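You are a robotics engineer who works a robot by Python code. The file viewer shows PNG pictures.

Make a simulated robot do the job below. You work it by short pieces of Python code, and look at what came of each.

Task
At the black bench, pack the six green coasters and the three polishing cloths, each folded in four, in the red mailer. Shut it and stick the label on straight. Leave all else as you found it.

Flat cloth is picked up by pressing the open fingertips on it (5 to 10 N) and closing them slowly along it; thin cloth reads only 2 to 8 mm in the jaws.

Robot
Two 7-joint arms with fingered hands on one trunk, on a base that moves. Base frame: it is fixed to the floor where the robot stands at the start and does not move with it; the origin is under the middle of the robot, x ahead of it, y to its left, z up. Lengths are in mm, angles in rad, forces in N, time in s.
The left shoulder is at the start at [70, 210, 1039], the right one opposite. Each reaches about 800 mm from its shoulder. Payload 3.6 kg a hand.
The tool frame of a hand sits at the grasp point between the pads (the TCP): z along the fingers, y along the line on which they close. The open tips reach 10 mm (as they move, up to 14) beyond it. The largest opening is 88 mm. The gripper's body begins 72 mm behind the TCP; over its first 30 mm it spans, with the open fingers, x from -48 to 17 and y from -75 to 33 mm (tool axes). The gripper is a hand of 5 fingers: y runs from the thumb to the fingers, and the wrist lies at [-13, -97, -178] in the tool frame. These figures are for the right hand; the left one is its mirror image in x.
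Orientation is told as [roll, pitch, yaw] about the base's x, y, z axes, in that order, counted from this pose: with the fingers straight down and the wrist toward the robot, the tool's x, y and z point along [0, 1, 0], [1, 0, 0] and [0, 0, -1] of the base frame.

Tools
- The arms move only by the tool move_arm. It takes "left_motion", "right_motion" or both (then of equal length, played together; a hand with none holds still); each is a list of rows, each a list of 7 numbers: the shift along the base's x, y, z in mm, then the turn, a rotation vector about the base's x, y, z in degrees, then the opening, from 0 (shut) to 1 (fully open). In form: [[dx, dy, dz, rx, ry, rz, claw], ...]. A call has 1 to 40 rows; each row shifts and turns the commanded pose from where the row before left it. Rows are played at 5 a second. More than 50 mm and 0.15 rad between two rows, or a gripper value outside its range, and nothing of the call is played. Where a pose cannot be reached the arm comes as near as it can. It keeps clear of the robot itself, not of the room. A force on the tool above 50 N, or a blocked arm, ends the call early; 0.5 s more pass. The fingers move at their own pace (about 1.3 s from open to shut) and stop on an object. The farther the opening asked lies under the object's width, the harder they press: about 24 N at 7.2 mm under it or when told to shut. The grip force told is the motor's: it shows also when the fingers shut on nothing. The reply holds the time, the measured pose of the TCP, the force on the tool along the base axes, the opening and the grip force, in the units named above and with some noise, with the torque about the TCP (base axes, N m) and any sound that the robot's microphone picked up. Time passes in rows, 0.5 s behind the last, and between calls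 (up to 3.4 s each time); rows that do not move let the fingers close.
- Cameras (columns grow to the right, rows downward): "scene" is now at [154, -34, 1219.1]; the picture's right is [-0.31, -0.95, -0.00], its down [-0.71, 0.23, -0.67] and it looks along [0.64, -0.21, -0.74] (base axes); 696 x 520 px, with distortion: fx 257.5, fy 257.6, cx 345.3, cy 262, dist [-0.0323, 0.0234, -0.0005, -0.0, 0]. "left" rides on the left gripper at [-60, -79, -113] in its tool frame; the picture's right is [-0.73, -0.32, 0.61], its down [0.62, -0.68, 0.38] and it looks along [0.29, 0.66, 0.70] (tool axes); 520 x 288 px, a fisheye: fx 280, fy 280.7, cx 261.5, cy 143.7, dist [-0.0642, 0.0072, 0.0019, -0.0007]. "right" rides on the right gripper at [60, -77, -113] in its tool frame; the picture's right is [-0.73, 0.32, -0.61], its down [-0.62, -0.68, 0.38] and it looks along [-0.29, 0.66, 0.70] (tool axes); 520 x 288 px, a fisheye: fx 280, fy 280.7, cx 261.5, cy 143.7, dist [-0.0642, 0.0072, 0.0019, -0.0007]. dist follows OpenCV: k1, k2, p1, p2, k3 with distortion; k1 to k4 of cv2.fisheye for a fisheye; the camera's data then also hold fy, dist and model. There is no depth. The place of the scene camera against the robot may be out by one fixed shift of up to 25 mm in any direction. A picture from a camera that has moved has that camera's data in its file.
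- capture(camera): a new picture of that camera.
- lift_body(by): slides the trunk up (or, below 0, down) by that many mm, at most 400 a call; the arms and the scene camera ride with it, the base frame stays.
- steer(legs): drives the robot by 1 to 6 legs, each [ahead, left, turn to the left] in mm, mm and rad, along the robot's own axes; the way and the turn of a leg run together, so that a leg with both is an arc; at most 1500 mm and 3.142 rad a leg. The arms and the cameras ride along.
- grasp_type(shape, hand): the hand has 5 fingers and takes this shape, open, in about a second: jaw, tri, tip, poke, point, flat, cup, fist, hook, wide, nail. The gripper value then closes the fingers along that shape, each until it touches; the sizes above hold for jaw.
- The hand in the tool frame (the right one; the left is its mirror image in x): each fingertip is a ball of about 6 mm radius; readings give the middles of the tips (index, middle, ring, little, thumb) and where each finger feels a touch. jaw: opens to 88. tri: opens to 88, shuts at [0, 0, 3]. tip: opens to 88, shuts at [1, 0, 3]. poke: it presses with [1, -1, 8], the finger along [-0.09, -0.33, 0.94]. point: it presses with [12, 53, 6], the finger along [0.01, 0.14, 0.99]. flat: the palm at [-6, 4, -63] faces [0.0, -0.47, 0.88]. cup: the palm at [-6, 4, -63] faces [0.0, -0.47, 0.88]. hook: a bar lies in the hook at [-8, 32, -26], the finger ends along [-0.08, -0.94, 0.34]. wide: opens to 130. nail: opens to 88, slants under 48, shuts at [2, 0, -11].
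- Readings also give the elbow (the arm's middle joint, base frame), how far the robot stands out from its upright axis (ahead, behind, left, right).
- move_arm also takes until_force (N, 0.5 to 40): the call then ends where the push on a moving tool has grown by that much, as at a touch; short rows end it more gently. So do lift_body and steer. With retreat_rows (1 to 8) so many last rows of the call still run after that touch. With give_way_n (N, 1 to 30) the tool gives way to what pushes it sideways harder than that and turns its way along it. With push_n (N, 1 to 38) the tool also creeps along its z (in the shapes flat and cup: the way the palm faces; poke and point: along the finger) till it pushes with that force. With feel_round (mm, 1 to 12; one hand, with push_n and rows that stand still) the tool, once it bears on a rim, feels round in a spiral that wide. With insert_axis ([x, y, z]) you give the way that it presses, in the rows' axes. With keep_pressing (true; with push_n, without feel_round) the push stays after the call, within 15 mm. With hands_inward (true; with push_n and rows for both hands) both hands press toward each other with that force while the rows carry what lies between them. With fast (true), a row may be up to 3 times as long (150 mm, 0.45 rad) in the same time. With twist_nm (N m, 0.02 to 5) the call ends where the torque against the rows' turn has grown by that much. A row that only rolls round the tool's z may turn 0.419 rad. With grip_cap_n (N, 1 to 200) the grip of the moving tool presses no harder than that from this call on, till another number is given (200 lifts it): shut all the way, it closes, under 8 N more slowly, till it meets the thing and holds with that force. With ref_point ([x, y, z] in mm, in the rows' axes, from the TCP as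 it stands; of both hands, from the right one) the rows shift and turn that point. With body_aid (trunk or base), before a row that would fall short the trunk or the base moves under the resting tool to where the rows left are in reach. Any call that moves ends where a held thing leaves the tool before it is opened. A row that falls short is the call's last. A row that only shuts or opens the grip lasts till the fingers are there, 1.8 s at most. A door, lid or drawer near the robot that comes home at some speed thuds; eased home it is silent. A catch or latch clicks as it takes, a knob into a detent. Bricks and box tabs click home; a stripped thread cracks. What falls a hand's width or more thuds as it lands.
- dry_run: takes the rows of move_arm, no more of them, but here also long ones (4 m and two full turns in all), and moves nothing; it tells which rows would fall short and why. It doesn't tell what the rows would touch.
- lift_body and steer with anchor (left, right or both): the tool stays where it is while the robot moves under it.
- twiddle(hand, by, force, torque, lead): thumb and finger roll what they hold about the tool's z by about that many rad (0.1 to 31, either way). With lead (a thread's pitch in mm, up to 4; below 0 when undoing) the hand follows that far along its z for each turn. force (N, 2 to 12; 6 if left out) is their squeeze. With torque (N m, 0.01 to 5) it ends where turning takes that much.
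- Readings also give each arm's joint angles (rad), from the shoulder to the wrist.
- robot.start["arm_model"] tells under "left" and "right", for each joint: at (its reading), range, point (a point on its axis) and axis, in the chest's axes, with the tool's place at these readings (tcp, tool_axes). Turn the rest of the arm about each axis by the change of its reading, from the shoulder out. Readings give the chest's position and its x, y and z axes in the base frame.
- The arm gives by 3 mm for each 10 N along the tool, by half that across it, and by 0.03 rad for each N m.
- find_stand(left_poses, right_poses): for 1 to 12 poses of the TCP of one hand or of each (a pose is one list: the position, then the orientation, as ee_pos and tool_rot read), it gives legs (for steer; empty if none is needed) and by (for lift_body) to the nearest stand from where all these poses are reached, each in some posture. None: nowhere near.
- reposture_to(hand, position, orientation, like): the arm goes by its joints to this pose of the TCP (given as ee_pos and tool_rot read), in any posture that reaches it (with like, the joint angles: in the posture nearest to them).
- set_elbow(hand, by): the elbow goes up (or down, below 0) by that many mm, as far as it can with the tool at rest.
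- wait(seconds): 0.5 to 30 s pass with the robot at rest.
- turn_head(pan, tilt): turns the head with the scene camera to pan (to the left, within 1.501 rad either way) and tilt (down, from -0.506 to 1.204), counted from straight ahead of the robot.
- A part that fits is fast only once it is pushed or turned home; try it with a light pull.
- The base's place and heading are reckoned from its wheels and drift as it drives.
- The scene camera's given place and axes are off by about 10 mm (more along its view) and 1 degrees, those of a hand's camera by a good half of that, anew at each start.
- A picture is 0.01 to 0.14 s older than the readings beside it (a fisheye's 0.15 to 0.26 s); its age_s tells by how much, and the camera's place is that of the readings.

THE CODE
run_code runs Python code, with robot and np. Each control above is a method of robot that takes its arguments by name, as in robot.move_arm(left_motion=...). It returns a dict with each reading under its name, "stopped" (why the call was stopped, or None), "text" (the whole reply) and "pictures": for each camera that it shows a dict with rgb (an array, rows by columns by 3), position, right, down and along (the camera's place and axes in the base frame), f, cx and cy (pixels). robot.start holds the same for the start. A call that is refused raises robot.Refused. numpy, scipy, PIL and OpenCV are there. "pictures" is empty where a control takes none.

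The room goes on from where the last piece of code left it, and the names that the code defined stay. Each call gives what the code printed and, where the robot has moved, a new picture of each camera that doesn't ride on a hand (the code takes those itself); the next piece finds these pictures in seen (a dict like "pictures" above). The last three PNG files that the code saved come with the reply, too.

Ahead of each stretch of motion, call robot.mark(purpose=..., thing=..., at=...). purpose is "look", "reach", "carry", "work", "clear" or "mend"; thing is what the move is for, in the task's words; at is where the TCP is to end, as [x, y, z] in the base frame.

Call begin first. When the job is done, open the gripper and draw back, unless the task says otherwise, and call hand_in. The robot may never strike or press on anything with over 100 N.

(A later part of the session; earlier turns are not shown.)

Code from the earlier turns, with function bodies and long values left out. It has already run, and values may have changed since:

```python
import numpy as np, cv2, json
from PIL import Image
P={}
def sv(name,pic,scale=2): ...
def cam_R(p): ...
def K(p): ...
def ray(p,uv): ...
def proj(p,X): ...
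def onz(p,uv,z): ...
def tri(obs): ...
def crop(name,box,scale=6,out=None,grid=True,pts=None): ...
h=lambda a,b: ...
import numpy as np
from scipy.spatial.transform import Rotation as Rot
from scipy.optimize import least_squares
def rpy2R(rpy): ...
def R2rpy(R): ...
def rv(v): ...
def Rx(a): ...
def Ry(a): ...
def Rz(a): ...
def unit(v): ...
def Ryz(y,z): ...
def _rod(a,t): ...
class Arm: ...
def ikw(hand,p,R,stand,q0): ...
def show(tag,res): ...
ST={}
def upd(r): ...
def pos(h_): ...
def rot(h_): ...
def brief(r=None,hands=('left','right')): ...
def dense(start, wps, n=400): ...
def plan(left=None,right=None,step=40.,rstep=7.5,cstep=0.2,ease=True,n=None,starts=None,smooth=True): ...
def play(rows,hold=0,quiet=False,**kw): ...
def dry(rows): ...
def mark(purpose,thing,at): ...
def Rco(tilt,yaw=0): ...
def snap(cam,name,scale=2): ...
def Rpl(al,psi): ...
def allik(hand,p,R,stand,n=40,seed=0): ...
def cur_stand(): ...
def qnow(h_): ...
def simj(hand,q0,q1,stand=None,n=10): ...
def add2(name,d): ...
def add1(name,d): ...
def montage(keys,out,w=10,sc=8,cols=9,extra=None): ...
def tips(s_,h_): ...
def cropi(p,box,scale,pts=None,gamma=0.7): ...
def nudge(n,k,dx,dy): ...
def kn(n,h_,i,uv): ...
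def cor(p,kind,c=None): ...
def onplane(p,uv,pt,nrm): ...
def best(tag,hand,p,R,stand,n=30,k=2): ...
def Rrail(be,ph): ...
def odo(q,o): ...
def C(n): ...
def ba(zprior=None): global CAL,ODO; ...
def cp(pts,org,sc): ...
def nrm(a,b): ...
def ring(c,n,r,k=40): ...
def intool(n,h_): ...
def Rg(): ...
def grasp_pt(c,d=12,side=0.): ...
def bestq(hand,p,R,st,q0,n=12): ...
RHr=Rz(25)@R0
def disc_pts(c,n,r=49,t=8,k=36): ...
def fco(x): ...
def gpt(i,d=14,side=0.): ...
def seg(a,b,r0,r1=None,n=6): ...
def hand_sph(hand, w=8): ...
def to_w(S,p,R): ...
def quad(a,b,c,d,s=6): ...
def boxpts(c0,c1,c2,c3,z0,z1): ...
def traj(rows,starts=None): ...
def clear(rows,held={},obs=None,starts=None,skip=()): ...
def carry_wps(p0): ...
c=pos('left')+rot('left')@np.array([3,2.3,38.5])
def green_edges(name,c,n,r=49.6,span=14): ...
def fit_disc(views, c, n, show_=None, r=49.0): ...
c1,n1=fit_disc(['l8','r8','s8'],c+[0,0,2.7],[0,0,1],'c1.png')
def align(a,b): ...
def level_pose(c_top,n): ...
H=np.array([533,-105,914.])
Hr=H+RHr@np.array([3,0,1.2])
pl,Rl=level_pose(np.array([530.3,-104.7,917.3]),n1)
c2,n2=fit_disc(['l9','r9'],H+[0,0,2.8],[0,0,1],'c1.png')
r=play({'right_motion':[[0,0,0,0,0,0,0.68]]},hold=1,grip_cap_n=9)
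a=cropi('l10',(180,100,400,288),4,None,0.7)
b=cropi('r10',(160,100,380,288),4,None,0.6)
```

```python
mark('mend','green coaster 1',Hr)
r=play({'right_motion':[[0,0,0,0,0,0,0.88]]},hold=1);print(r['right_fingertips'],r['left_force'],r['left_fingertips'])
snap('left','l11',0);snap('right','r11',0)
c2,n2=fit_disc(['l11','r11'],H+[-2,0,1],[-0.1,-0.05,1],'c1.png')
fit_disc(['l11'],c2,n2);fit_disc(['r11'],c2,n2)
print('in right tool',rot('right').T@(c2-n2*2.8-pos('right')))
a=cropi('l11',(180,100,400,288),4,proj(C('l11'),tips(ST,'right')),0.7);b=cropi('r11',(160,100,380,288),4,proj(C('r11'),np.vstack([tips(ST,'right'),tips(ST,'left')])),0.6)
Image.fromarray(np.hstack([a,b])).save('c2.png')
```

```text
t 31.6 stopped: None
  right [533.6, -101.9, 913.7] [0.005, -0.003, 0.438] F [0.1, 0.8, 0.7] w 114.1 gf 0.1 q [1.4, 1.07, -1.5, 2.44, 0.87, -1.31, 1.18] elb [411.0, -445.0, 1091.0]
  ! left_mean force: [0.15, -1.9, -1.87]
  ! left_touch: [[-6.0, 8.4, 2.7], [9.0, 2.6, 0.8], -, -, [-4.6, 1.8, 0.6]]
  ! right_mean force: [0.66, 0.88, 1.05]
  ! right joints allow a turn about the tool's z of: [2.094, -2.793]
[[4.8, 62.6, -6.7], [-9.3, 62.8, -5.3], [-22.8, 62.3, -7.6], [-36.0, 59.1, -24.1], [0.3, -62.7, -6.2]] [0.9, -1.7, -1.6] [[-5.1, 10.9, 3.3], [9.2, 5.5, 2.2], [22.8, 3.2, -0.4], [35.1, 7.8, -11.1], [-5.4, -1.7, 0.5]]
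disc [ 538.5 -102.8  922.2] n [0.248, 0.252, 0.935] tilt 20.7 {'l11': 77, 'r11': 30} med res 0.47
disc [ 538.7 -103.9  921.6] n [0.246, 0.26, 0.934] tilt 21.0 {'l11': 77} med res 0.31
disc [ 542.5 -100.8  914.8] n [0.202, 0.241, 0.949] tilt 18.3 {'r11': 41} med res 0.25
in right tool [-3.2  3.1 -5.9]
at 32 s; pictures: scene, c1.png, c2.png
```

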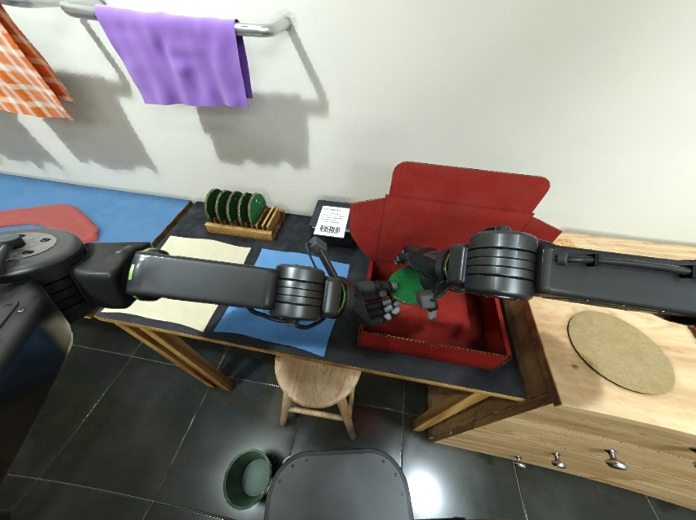

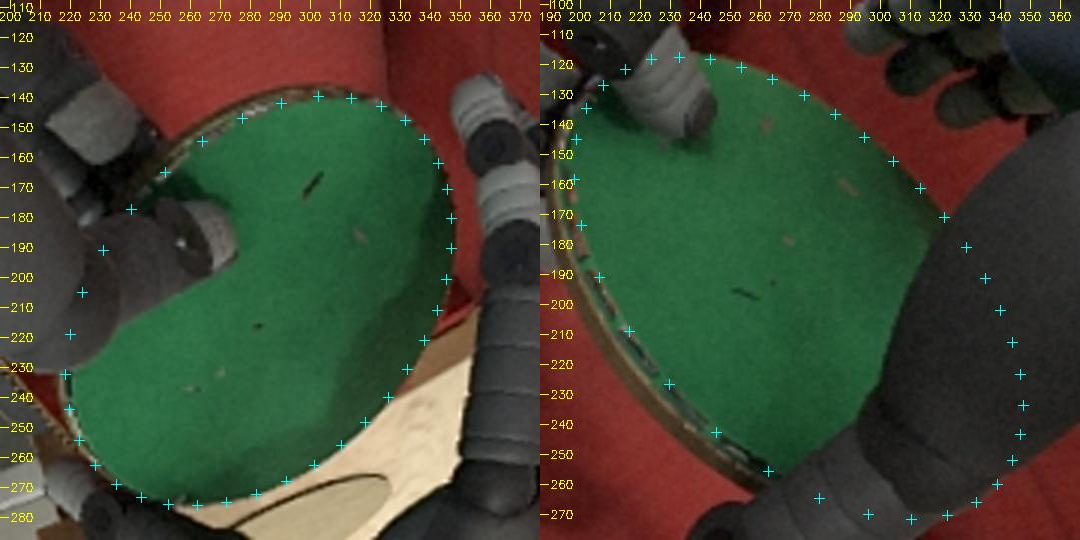

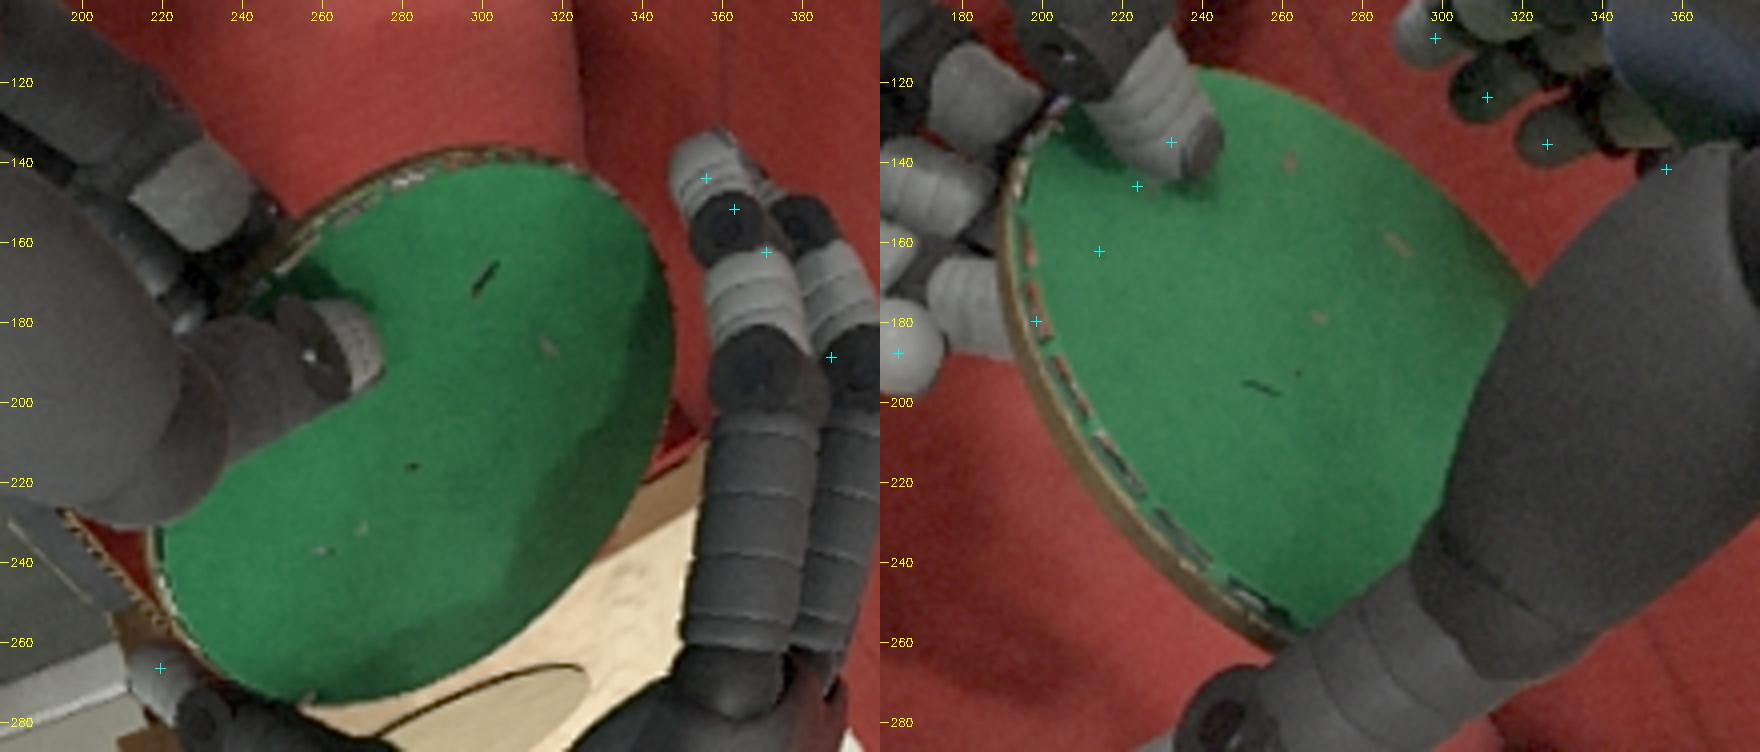

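```python
H=np.array([535,-105,918.])
Hr=H+RHr@np.array([3,0,7])
pl,Rl=level_pose(np.array([539,-102.5,921.]),unit([0.24,0.25,0.937]))
rows=plan(left=[(pl,Rl,0)],right=[(Hr,RHr,0.9)],step=10,rstep=5)
dry(rows);clear(rows)
mark('mend','green coaster 1',Hr)
r=play(rows,hold=2);print(r['right_fingertips'],r['left_fingertips'])
snap('left','l12',0);snap('right','r12',0)
c2,n2=fit_disc(['l12','r12'],H+[0,0,2.8],[0,0,1],'c1.png')
fit_disc(['l12'],c2,n2)
print('in right tool',rot('right').T@(c2-n2*2.8-pos('right')))
```

```text
6 rows; every row is in reach
left fingertips at the last pose, as now bent (base frame): [[529.0, -68.0, 914.0], [516.0, -74.0, 912.0], [502.0, -76.0, 908.0], [488.0, -71.0, 902.0], [525.0, -69.0, 926.0]]
right fingertips at the last pose, as now bent (base frame): [[587.0, -72.0, 916.0], [593.0, -84.0, 915.0], [599.0, -97.0, 918.0], [601.0, -110.0, 934.0], [475.0, -129.0, 916.0]]
   near ('left', 'box') 26 mm at row 1 [481.0, -52.0, 883.0]
   near ('right', 'lid') 26 mm at row 6 [606.0, -108.0, 940.0]
t 33.5 stopped: None
  left [520.4, -70.9, 920.9] [-1.199, 1.105, 0.805] F [1.2, -1.6, -1.5] w 3.5 gf 20.1 q [1.45, 0.43, -1.77, 2.22, -2.58, 0.99, 0.59] elb [392.0, 339.0, 1077.0]
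  right [531.6, -102.1, 910.4] [-0.004, 0.0, 0.436] F [-0.4, 0.5, 1.2] w 117.5 gf 0.0 q [1.44, 1.06, -1.54, 2.44, 0.86, -1.3, 1.2] elb [413.0, -444.0, 1095.0]
  ! left_mean force: [1.32, -1.33, -1.5]
  ! left_touch: [[-6.0, 6.0, 2.9], [8.2, 3.4, 2.7], [23.1, 0.5, -0.6], -, [-2.0, -0.8, 1.5]]
  ! right_mean force: [-0.47, 0.61, 1.24]
  ! left joints allow a turn about the tool's z of: [0.175, -4.712]
  ! right joints allow a turn about the tool's z of: [2.094, -2.967]
[[4.9, 64.2, -7.2], [-9.1, 63.7, -6.1], [-23.0, 65.2, -9.0], [-36.7, 60.7, -26.3], [0.8, -64.8, -7.0]] [[-4.7, 8.7, 2.9], [9.2, 6.5, 2.8], [23.6, 3.7, -0.2], [35.1, 7.8, -11.1], [-2.9, -4.2, 0.8]]
disc [ 533.7 -106.3  919.8] n [-0.108, -0.05, 0.993] tilt 6.8 {'l12': 76, 'r12': 42} med res 0.48
disc [ 534.1 -107.9  918.4] n [-0.108, -0.038, 0.993] tilt 6.6 {'l12': 76} med res 0.19
in right tool [-4.7  0.4 -6.6]
at 33 s; pictures: scene, c1.png
```

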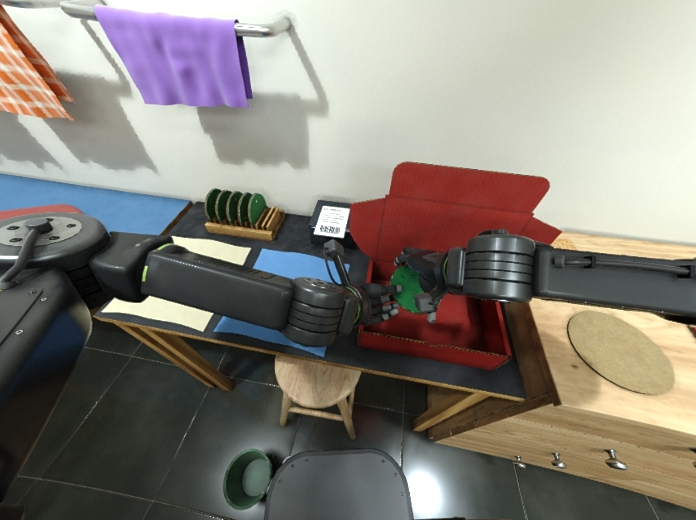

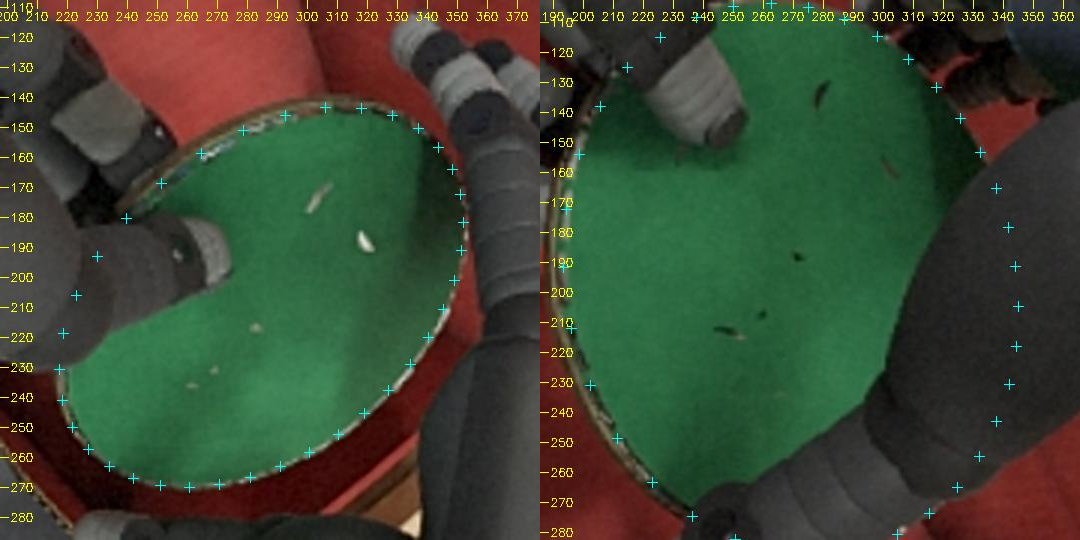

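```python
import io,contextlib
def watch(k,tag):
    global c2,n2
    for i in range(k):
        r=upd(robot.wait(seconds=0.5));snap('left','lw',0)
        with contextlib.redirect_stdout(io.StringIO()): c2,n2=fit_disc(['lw'],c2,n2)
        R=rot('left');nt=R.T@n2
        print(tag,r['time_s'],'roll %.1f pitch %.1f'%(np.degrees(np.arcsin(nt[0])),np.degrees(np.arcsin(nt[2]))),R.T@(c2-pos('left')),r['left_grip_width'],r['left_grip_force'],r['left_fingertips'],r['left_torque'])
watch(4,'20N')
```

```text
20N 34.0 roll -10.9 pitch -6.1 [ 3.1 -3.3 39.8] 3.7 20.1 [[-2.1, 9.5, 3.0], [9.2, 6.5, 2.8], [23.2, 4.0, 0.5], [35.1, 7.8, -11.1], [-0.8, -4.2, 1.3]] [0.17, 0.05, -0.01]
20N 34.5 roll -13.3 pitch -5.7 [ 6.5 -3.  39.8] 3.7 19.3 [[-2.1, 9.5, 3.0], [9.2, 6.5, 2.8], [23.2, 4.0, 0.5], [35.1, 7.8, -11.1], [-0.8, -4.2, 1.3]] [0.12, 0.03, -0.03]
20N 35.0 roll -9.8 pitch -4.8 [ 6.9 -1.9 40.5] 3.7 20.0 [[-3.4, 8.3, 3.1], [9.2, 6.5, 2.8], [22.5, 5.4, 1.0], [35.1, 7.8, -11.1], [1.3, -5.0, 0.7]] [0.17, 0.07, 0.01]
20N 35.5 roll -8.4 pitch -4.1 [ 6.7 -1.4 40.5] 3.7 20.5 [[-3.4, 8.3, 3.1], [9.2, 6.5, 2.8], [22.5, 5.4, 1.0], [35.1, 7.8, -11.1], [1.3, -5.0, 0.7]] [0.12, 0.03, -0.02]
at 35 s; pictures: scene
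```

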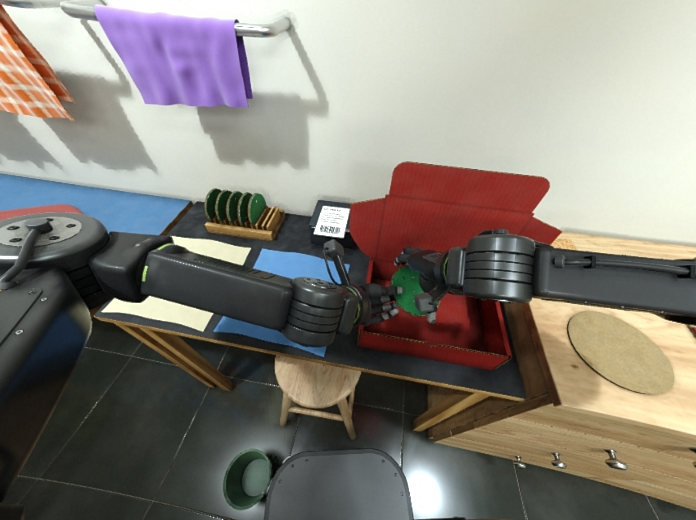

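```python
mark('mend','green coaster 1',pos('left'))
r=play({'left_motion':[[0,0,0,0,0,0,0]]},grip_cap_n=11)
watch(4,'11N')
```

```text
t 36.2 stopped: None
  left [520.4, -70.9, 920.9] [-1.199, 1.107, 0.805] F [1.0, -1.2, -1.6] w 3.9 gf 12.5 q [1.45, 0.43, -1.77, 2.22, -2.58, 0.99, 0.59] elb [392.0, 339.0, 1077.0]
  ! left_mean force: [0.79, -1.27, -1.7]
  ! left_touch: [[-5.3, 2.3, 2.7], [8.9, 2.0, 3.4], [22.6, 3.1, 0.6], -, [3.8, -3.4, 0.6]]
  ! right_mean force: [-0.17, 0.61, 1.18]
  ! left joints allow a turn about the tool's z of: [0.175, -4.712]
11N 36.7 roll -0.8 pitch 0.7 [ 9.7  0.7 41.4] 3.9 10.8 [[-5.7, 6.2, 2.3], [8.8, 7.4, 3.2], [23.3, 6.0, 1.3], [35.1, 7.8, -11.1], [2.8, -7.3, 2.1]] [0.11, 0.01, -0.01]
11N 37.2 roll -3.0 pitch 1.5 [10.   1.6 42.2] 4.6 11.2 [[-6.4, 7.1, 3.3], [8.8, 7.4, 3.2], [23.3, 6.0, 1.3], [35.1, 7.8, -11.1], [2.0, -6.9, 1.6]] [0.15, 0.06, -0.01]
11N 37.7 roll -5.7 pitch 2.5 [10.5  2.1 42.2] 4.4 10.4 [[-6.4, 7.1, 3.3], [8.8, 7.4, 3.2], [24.4, 4.8, 0.7], [35.1, 7.8, -11.1], [0.8, -6.5, 2.2]] [0.13, 0.01, 0.01]
11N 38.2 roll -5.5 pitch 2.0 [10.3  2.1 42. ] 4.4 11.3 [[-6.4, 7.1, 3.3], [8.8, 7.4, 3.2], [24.4, 4.8, 0.7], [35.1, 7.8, -11.1], [0.8, -6.5, 2.2]] [0.16, 0.04, 0.02]
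at 38 s; pictures: scene
```

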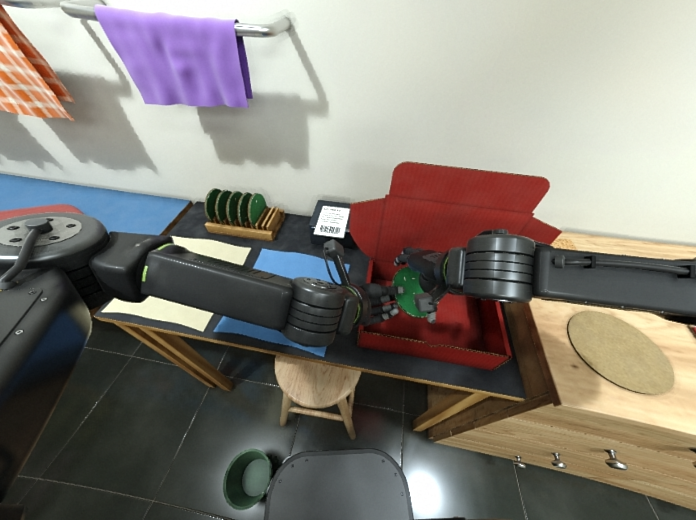

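```python
def rim_z(c_top,n):
    R=rot('right');m=R.T@(c_top-n*2.8-pos('right'));nt=R.T@n
    f=lambda y:m[2]-(nt[1]*(y-m[1]))/nt[2]
    return m,f(-49),f(49)
H=pos('right')-RHr@np.array([3,0,7.5])
pl,Rl=level_pose(c2+[0,1.2,0.7],n2)
mark('mend','green coaster 1',pl)
r=play(plan(left=[(pl,Rl,0)],step=10,rstep=6),hold=0)
snap('left','l13',0);snap('right','r13',0)
c2,n2=fit_disc(['l13','r13'],H+[0,0,2.8],[0,0,1],'c1.png')
m,zt,zf=rim_z(c2,n2);print(m,zt,zf)
if -14<zt<-4 and -14<zf<-3 and abs(m[1])<4:
    mark('reach','green coaster 1',pos('right'))
    r=play({'right_motion':[[0,0,0,0,0,0,0.66]]},hold=1,grip_cap_n=9);print(r['right_fingertips'],r['left_force'])
    snap('left','l14',0);snap('right','r14',0)
    a=cropi('l14',(180,100,400,288),4,None,0.7);b=cropi('r14',(160,100,380,288),4,None,0.6)
    Image.fromarray(np.hstack([a,b])).save('c2.png')
```

```text
t 39.9 stopped: None
  left [524.3, -64.1, 922.2] [-1.93, 1.47, 0.094] F [0.9, -1.8, -1.0] w 4.4 gf 11.4 q [1.35, 0.56, -1.72, 2.17, -2.48, 0.63, 0.64] elb [364.0, 373.0, 1052.0]
  ! left_touch: [[-5.7, 4.0, 2.7], [8.5, 1.8, 4.0], [22.9, -0.6, 0.7], -, [0.0, -2.3, 0.4]]
  ! left joints allow a turn about the tool's z of: [0.349, -0.349]
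disc [ 534.3 -101.5  922.9] n [0.054, -0.021, 0.998] tilt 3.3 {'l13': 68, 'r13': 42} med res 0.76
[-0.7  2.6 -9.6] -11.654413720797226 -7.749492662789678
t 41.5 stopped: None
  right [531.6, -102.7, 910.6] [-0.004, 0.0, 0.438] F [-1.6, -0.6, 2.6] w 93.6 gf 8.4 q [1.44, 1.06, -1.54, 2.44, 0.86, -1.3, 1.2] elb [412.0, -445.0, 1095.0]
  ! left_mean force: [0.35, -1.8, -2.32]
  ! left_touch: [[-4.4, 4.8, 4.3], [7.6, 2.8, 5.1], [21.9, -0.7, 1.5], -, [-0.9, -3.5, 0.2]]
  ! right_mean force: [0.27, 0.66, 1.77]
  ! right_touch: [[5.4, 50.1, 0.6], [-8.1, 48.3, 2.7], -, -, [1.2, -49.6, -9.4]]
  ! right joints allow a turn about the tool's z of: [2.094, -2.967]
[[6.3, 53.8, 0.2], [-8.3, 53.4, 2.1], [-22.4, 43.7, -0.5], [-36.9, 43.5, -13.9], [-0.1, -54.5, -1.3]] [2.9, -0.6, -2.9]
at 42 s; pictures: scene, c1.png, c2.png
```

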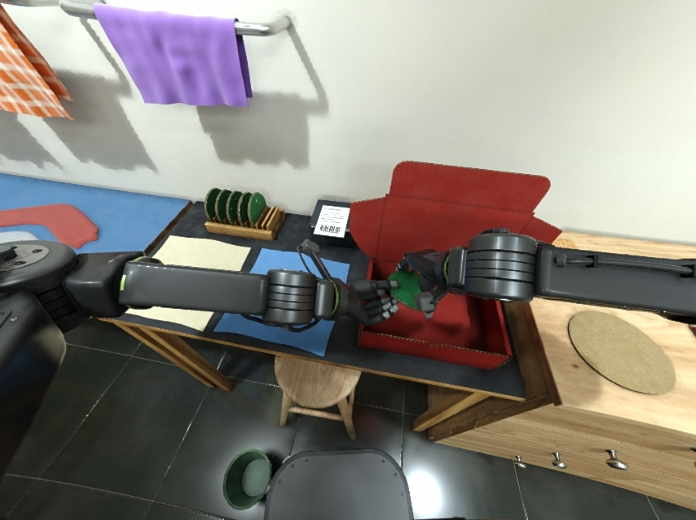

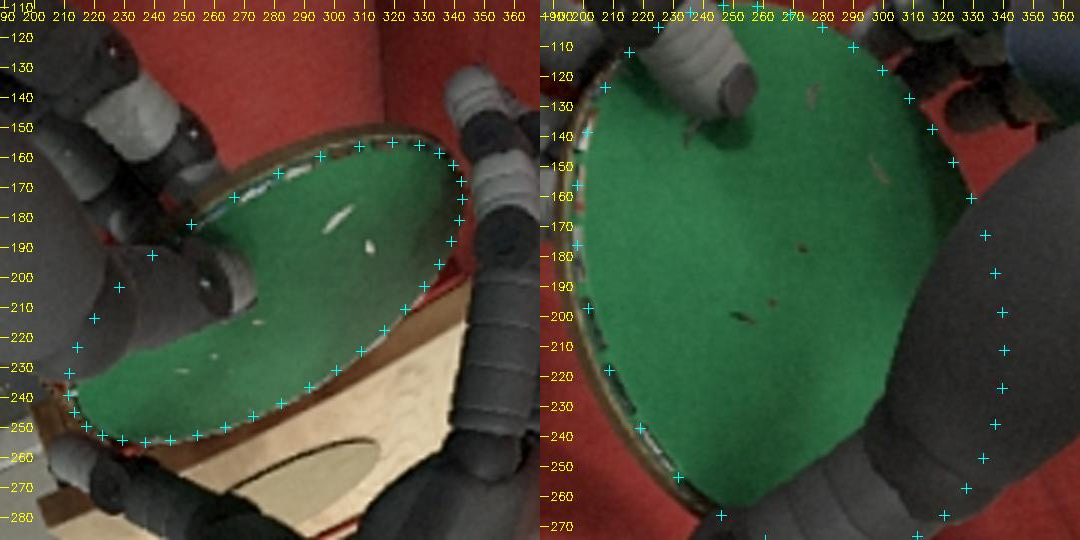

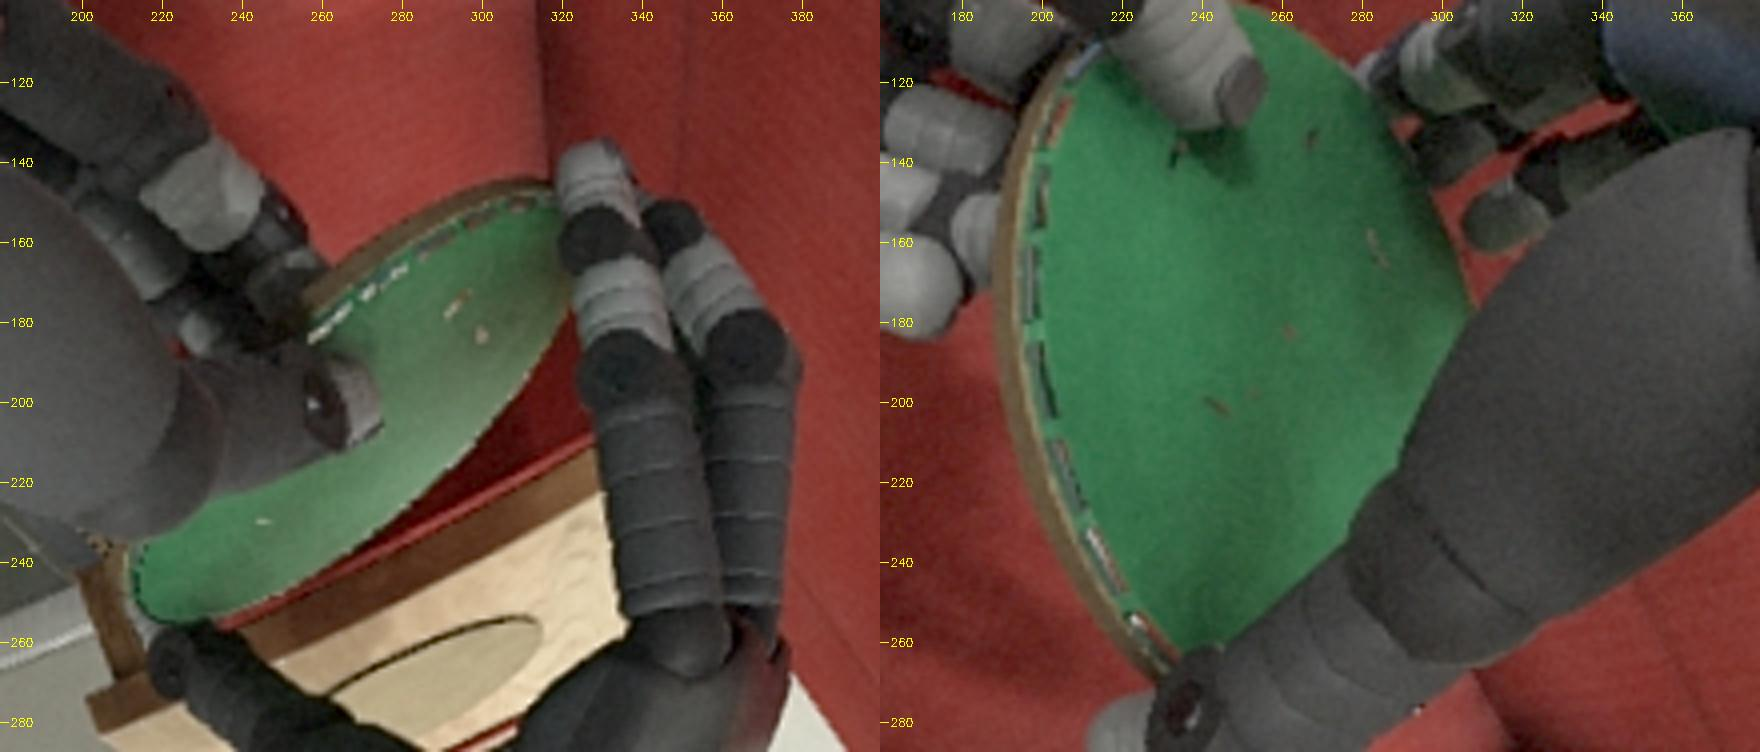

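```python
mark('clear','green coaster 1',pos('left'))
r=play({'left_motion':[[0,0,0,0,0,0,0.14],[0,0,0,0,0,0,0.24]]},hold=0);brief(r,['right'])
snap('left','l15',0);snap('right','r15',0)
c2,n2=fit_disc(['l15','r15'],c2+[0,0,-4],unit([0.18,-0.1,1]),'c1.png')
print(rim_z(c2,n2),np.round(rot('right').T@n2,3).tolist())
```

```text
t 43.0 stopped: stopped in row 2 (right hand): the held thing left the tool; the commanded pose is now the measured one
  left [524.2, -63.8, 922.6] [-1.929, 1.468, 0.096] F [0.7, -1.5, -0.9] w 20.7 gf 0.0 q [1.35, 0.56, -1.72, 2.17, -2.48, 0.63, 0.64] elb [363.9, 374.0, 1053.0]
  ! left_mean force: [1.37, -0.76, -2.28]
  ! right_mean force: [-0.76, -0.06, 1.26]
  ! left joints allow a turn about the tool's z of: [0.349, -0.349]
  ! stopped in row 2 (right hand): the held thing left the tool; the commanded pose is now the measured one
t 43.0 stopped: stopped in row 2 (right hand): the held thing left the tool; the commanded pose is now the measured one
  right [531.9, -102.6, 910.2] [-0.004, 0.0, 0.436] F [0.0, 0.8, 0.5] w 83.0 gf 0.0 q [1.44, 1.06, -1.54, 2.44, 0.86, -1.3, 1.2] elb [412.0, -445.0, 1094.0]
  ! left_mean force: [1.37, -0.76, -2.28]
  ! right_mean force: [-0.76, -0.06, 1.26]
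  ! left joints allow a turn about the tool's z of: [0.349, -0.349]
  ! stopped in row 2 (right hand): the held thing left the tool; the commanded pose is now the measured one
Traceback (most recent call last):
  File "code41", line 5, in <module>
    c2,n2=fit_disc(['l15','r15'],c2+[0,0,-4],unit([0.18,-0.1,1]),'c1.png')
          ~~~~~~~~^^^^^^^^^^^^^^^^^^^^^^^^^^^^^^^^^^^^^^^^^^^^^^^^^^^^^^^^
  File "code33", line 32, in fit_disc
    o=least_squares(f,np.r_[c,0,0],loss='soft_l1',f_scale=.7);c=o.x[:3];n=unit(n+a*o.x[3]+b*o.x[4])
  File "code33", line 31, in f
    return np.concatenate(res)
           ~~~~~~~~~~~~~~^^^^^
ValueError: need at least one array to concatenate
at 43 s; pictures: scene
```

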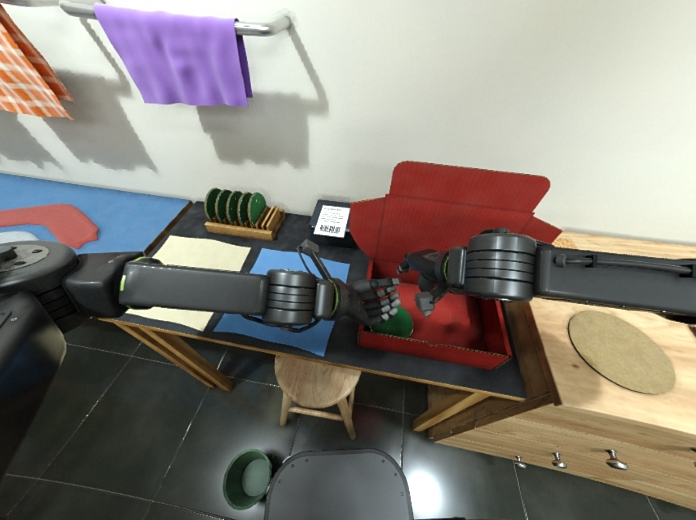

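```python
print(ST['text'])
snap('left','l16',2);snap('right','r16',2);snap('scene','s16',0)
Image.fromarray(cropi('s16',(330,230,520,380),6,None,0.7)).save('c1.png')
```

```text
time_s: 43.0
left_ee_pos: [524.2, -63.8, 922.6]
left_tool_rot: [-1.929, 1.468, 0.096]
left_force: [0.7, -1.5, -0.9]
left_mean force: [1.37, -0.76, -2.28]
left_torque: [0.12, 0.07, 0.0]
left_grip_width: 20.7
left_grip_force: 0.0
left_shape: jaw
left_fingertips: [[-5.6, 18.4, 3.9], [9.4, 18.2, 4.6], [23.4, 16.6, 0.0], [36.0, 18.0, -10.3], [0.5, -18.2, 4.1]]
left_joint angles: [1.353, 0.564, -1.717, 2.171, -2.477, 0.628, 0.635]
left_elbow: [363.9, 374.0, 1053.0]
right_ee_pos: [531.9, -102.6, 910.2]
right_tool_rot: [-0.004, 0.0, 0.436]
right_force: [0.0, 0.8, 0.5]
right_mean force: [-0.76, -0.06, 1.26]
right_torque: [-0.11, 0.04, 0.0]
right_grip_width: 83.0
right_grip_force: 0.0
right_shape: wide
right_fingertips: [[5.2, 48.9, 3.7], [-9.1, 49.2, 4.1], [-23.2, 50.2, 1.1], [-36.4, 46.6, -16.0], [-0.3, -49.4, 0.4]]
right_joint angles: [1.438, 1.065, -1.543, 2.443, 0.864, -1.3, 1.201]
right_elbow: [412.0, -445.0, 1094.0]
left joints allow a turn about the tool's z of: [0.349, -0.349]
trunk travel left (down, up): [-652.0, 288.0]
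robot x, y, heading: [92.3, -27.4, 0.173]
stands out: [480.0, 270.0, 410.0, 530.0]
chest position: [95.6, -29.6, 1116.3]
chest axes: [[0.9849, 0.1728, -0.0026], [-0.1728, 0.985, 0.0006], [0.0026, -0.0001, 1.0]]
head pan, tilt: [-0.051, 0.881]
stopped in row 2 (right hand): the held thing left the tool; the commanded pose is now the measured one
at 43 s; pictures: l16.png, r16.png, c1.png
```

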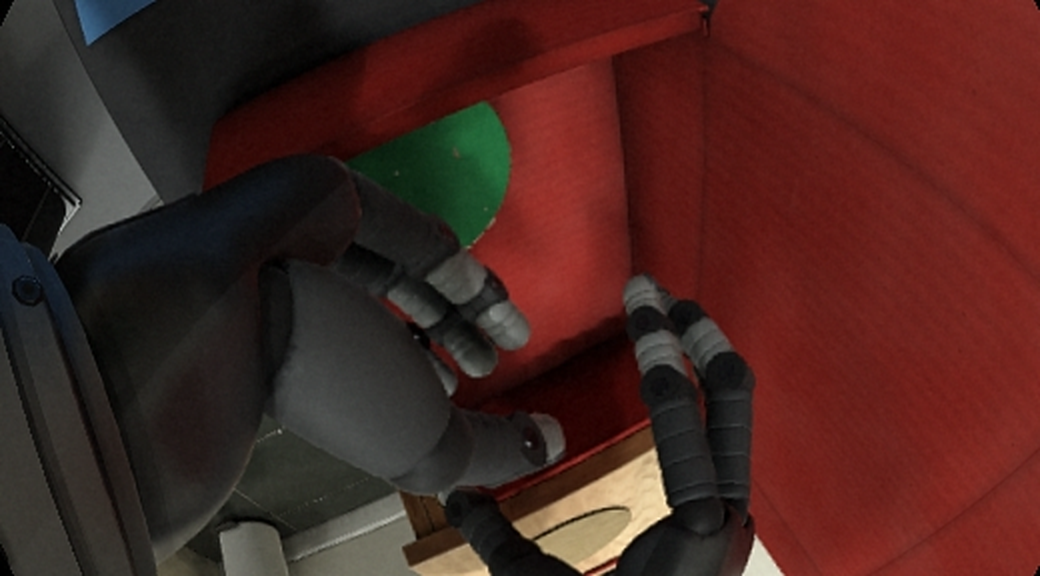

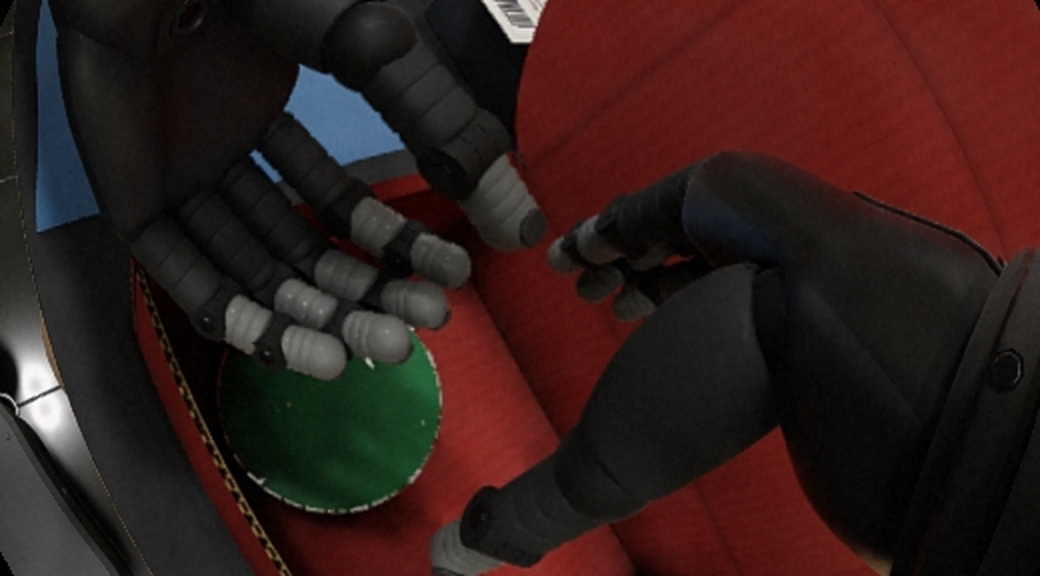

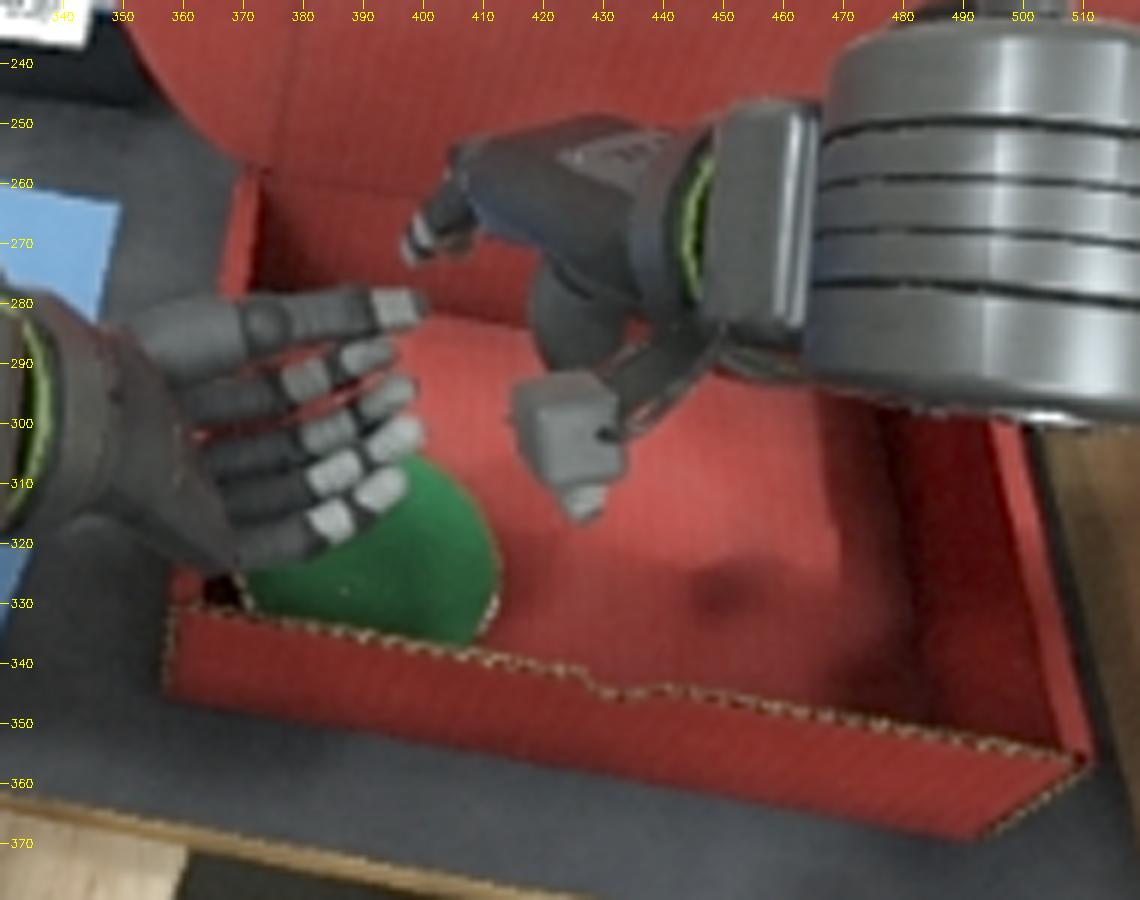

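```python
c1,n1=fit_disc(['l16','r16','s16'],onz(C('r16'),h(330,410),788),[0,0,1],'c1.png')
st=cur_stand()
for psi in(0,-15,-30):
  for al in(30,40):
    R=Rpl(al,psi);foot=np.array([592,-88,790])+50*np.array([np.cos(np.radians(psi)),np.sin(np.radians(psi)),0])
    p=foot-R@np.array([6,5,88])
    b=bestq('left',p,R,st,[1.5,0,-2,1.6,-2,1.1,1.3]);print(psi,al,p,b and (round(b[0],2),b[1][0].round(2).tolist(),b[1][3][3].round().tolist(),b[1][3][5].round().tolist()))
```

```text
disc [523.6 -74.  815.9] n [0.097, -0.188, 0.977] tilt 12.2 {'l16': 32, 'r16': 50, 's16': 38} med res 1.29
0 30 [568.3 -82.  838.3] (np.float64(0.25), [1.66, -0.15, -1.99, 1.62, -1.93, 1.17, 1.75], [433.0, 170.0, 1133.0], [463.0, -95.0, 1011.0])
0 40 [577.8 -82.  850.4] (np.float64(0.24), [1.69, -0.15, -1.94, 1.49, -1.65, 1.17, 1.5], [432.0, 170.0, 1141.0], [504.0, -95.0, 1039.0])
-15 30 [570.7 -76.1 838.3] (np.float64(0.34), [1.69, -0.06, -2.02, 1.71, -1.96, 1.04, 1.52], [433.0, 199.0, 1141.0], [465.0, -61.0, 1011.0])
-15 40 [579.8 -78.5 850.4] (np.float64(0.32), [1.7, -0.08, -1.96, 1.55, -1.65, 1.1, 1.24], [432.0, 191.0, 1146.0], [505.0, -72.0, 1039.0])
-30 30 [574.5 -70.9 838.3] (np.float64(0.44), [1.69, 0.04, -2.03, 1.75, -1.94, 0.91, 1.21], [430.0, 229.0, 1142.0], [477.0, -29.0, 1011.0])
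-30 40 [582.7 -75.7 850.4] (np.float64(0.38), [1.71, -0.02, -1.97, 1.58, -1.63, 1.03, 0.94], [432.0, 210.0, 1147.0], [512.0, -50.0, 1039.0])
at 43 s; pictures: c1.png
```

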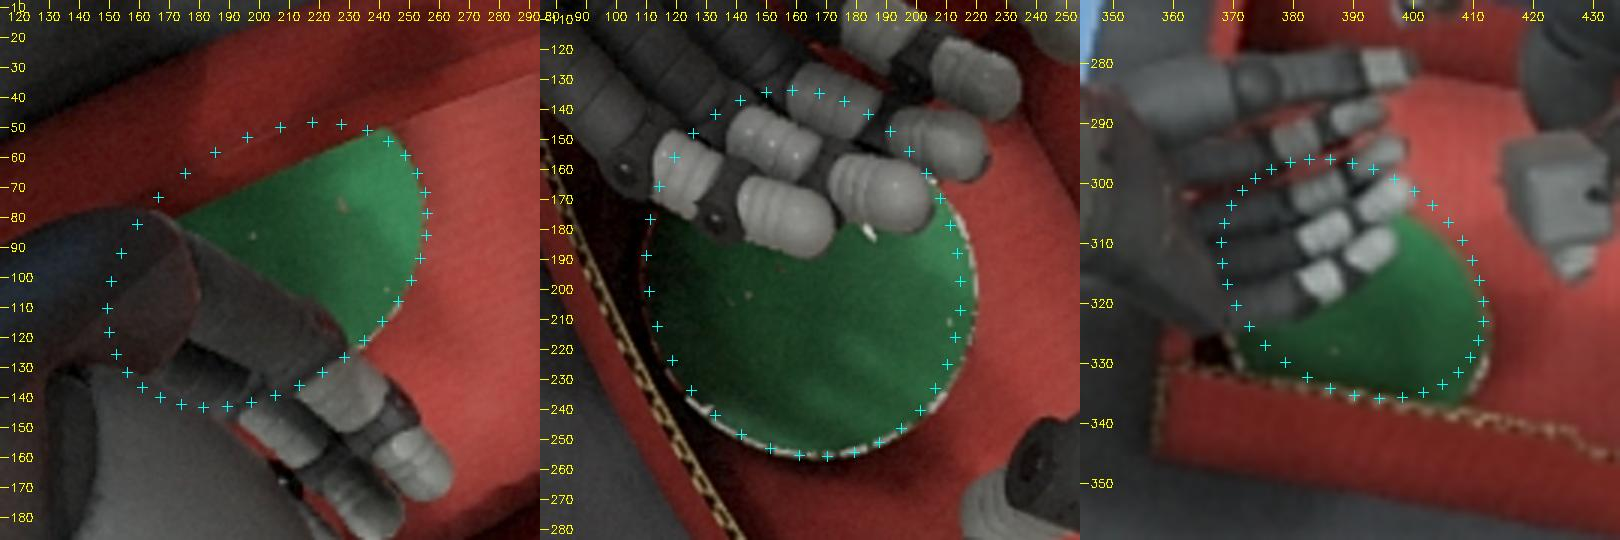

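```python
r=upd(robot.wait(seconds=1.0));brief(r)
snap('left','l17',0);snap('right','r17',2);snap('scene','s17',0)
Image.fromarray(cropi('s17',(330,230,520,380),6,None,0.7)).save('c2.png')
try:
    c1,n1=fit_disc(['l17','r17','s17'],[520,-78,795],[0,0,1],'c1.png')
except Exception as e:print(e)
```

```text
t 44.3 stopped: None
  left [524.2, -63.7, 922.6] [-1.929, 1.468, 0.096] F [0.6, -1.6, -1.2] w 20.9 gf 0.0 q [1.35, 0.56, -1.72, 2.17, -2.48, 0.63, 0.64] elb [363.9, 374.0, 1053.0]
  right [531.9, -102.6, 910.2] [-0.004, 0.0, 0.436] F [-0.1, 0.8, 0.4] w 88.3 gf 0.2 q [1.44, 1.06, -1.54, 2.44, 0.86, -1.3, 1.2] elb [412.0, -445.0, 1094.0]
  ! left_mean force: [0.6, -1.54, -1.0]
  ! right_mean force: [-0.16, 0.7, 0.48]
disc [521.2 -76.8 808.6] n [0.15, -0.229, 0.962] tilt 15.9 {'l17': 29, 'r17': 54, 's17': 47} med res 0.52
at 44 s; pictures: scene, r17.png, c2.png, c1.png
```

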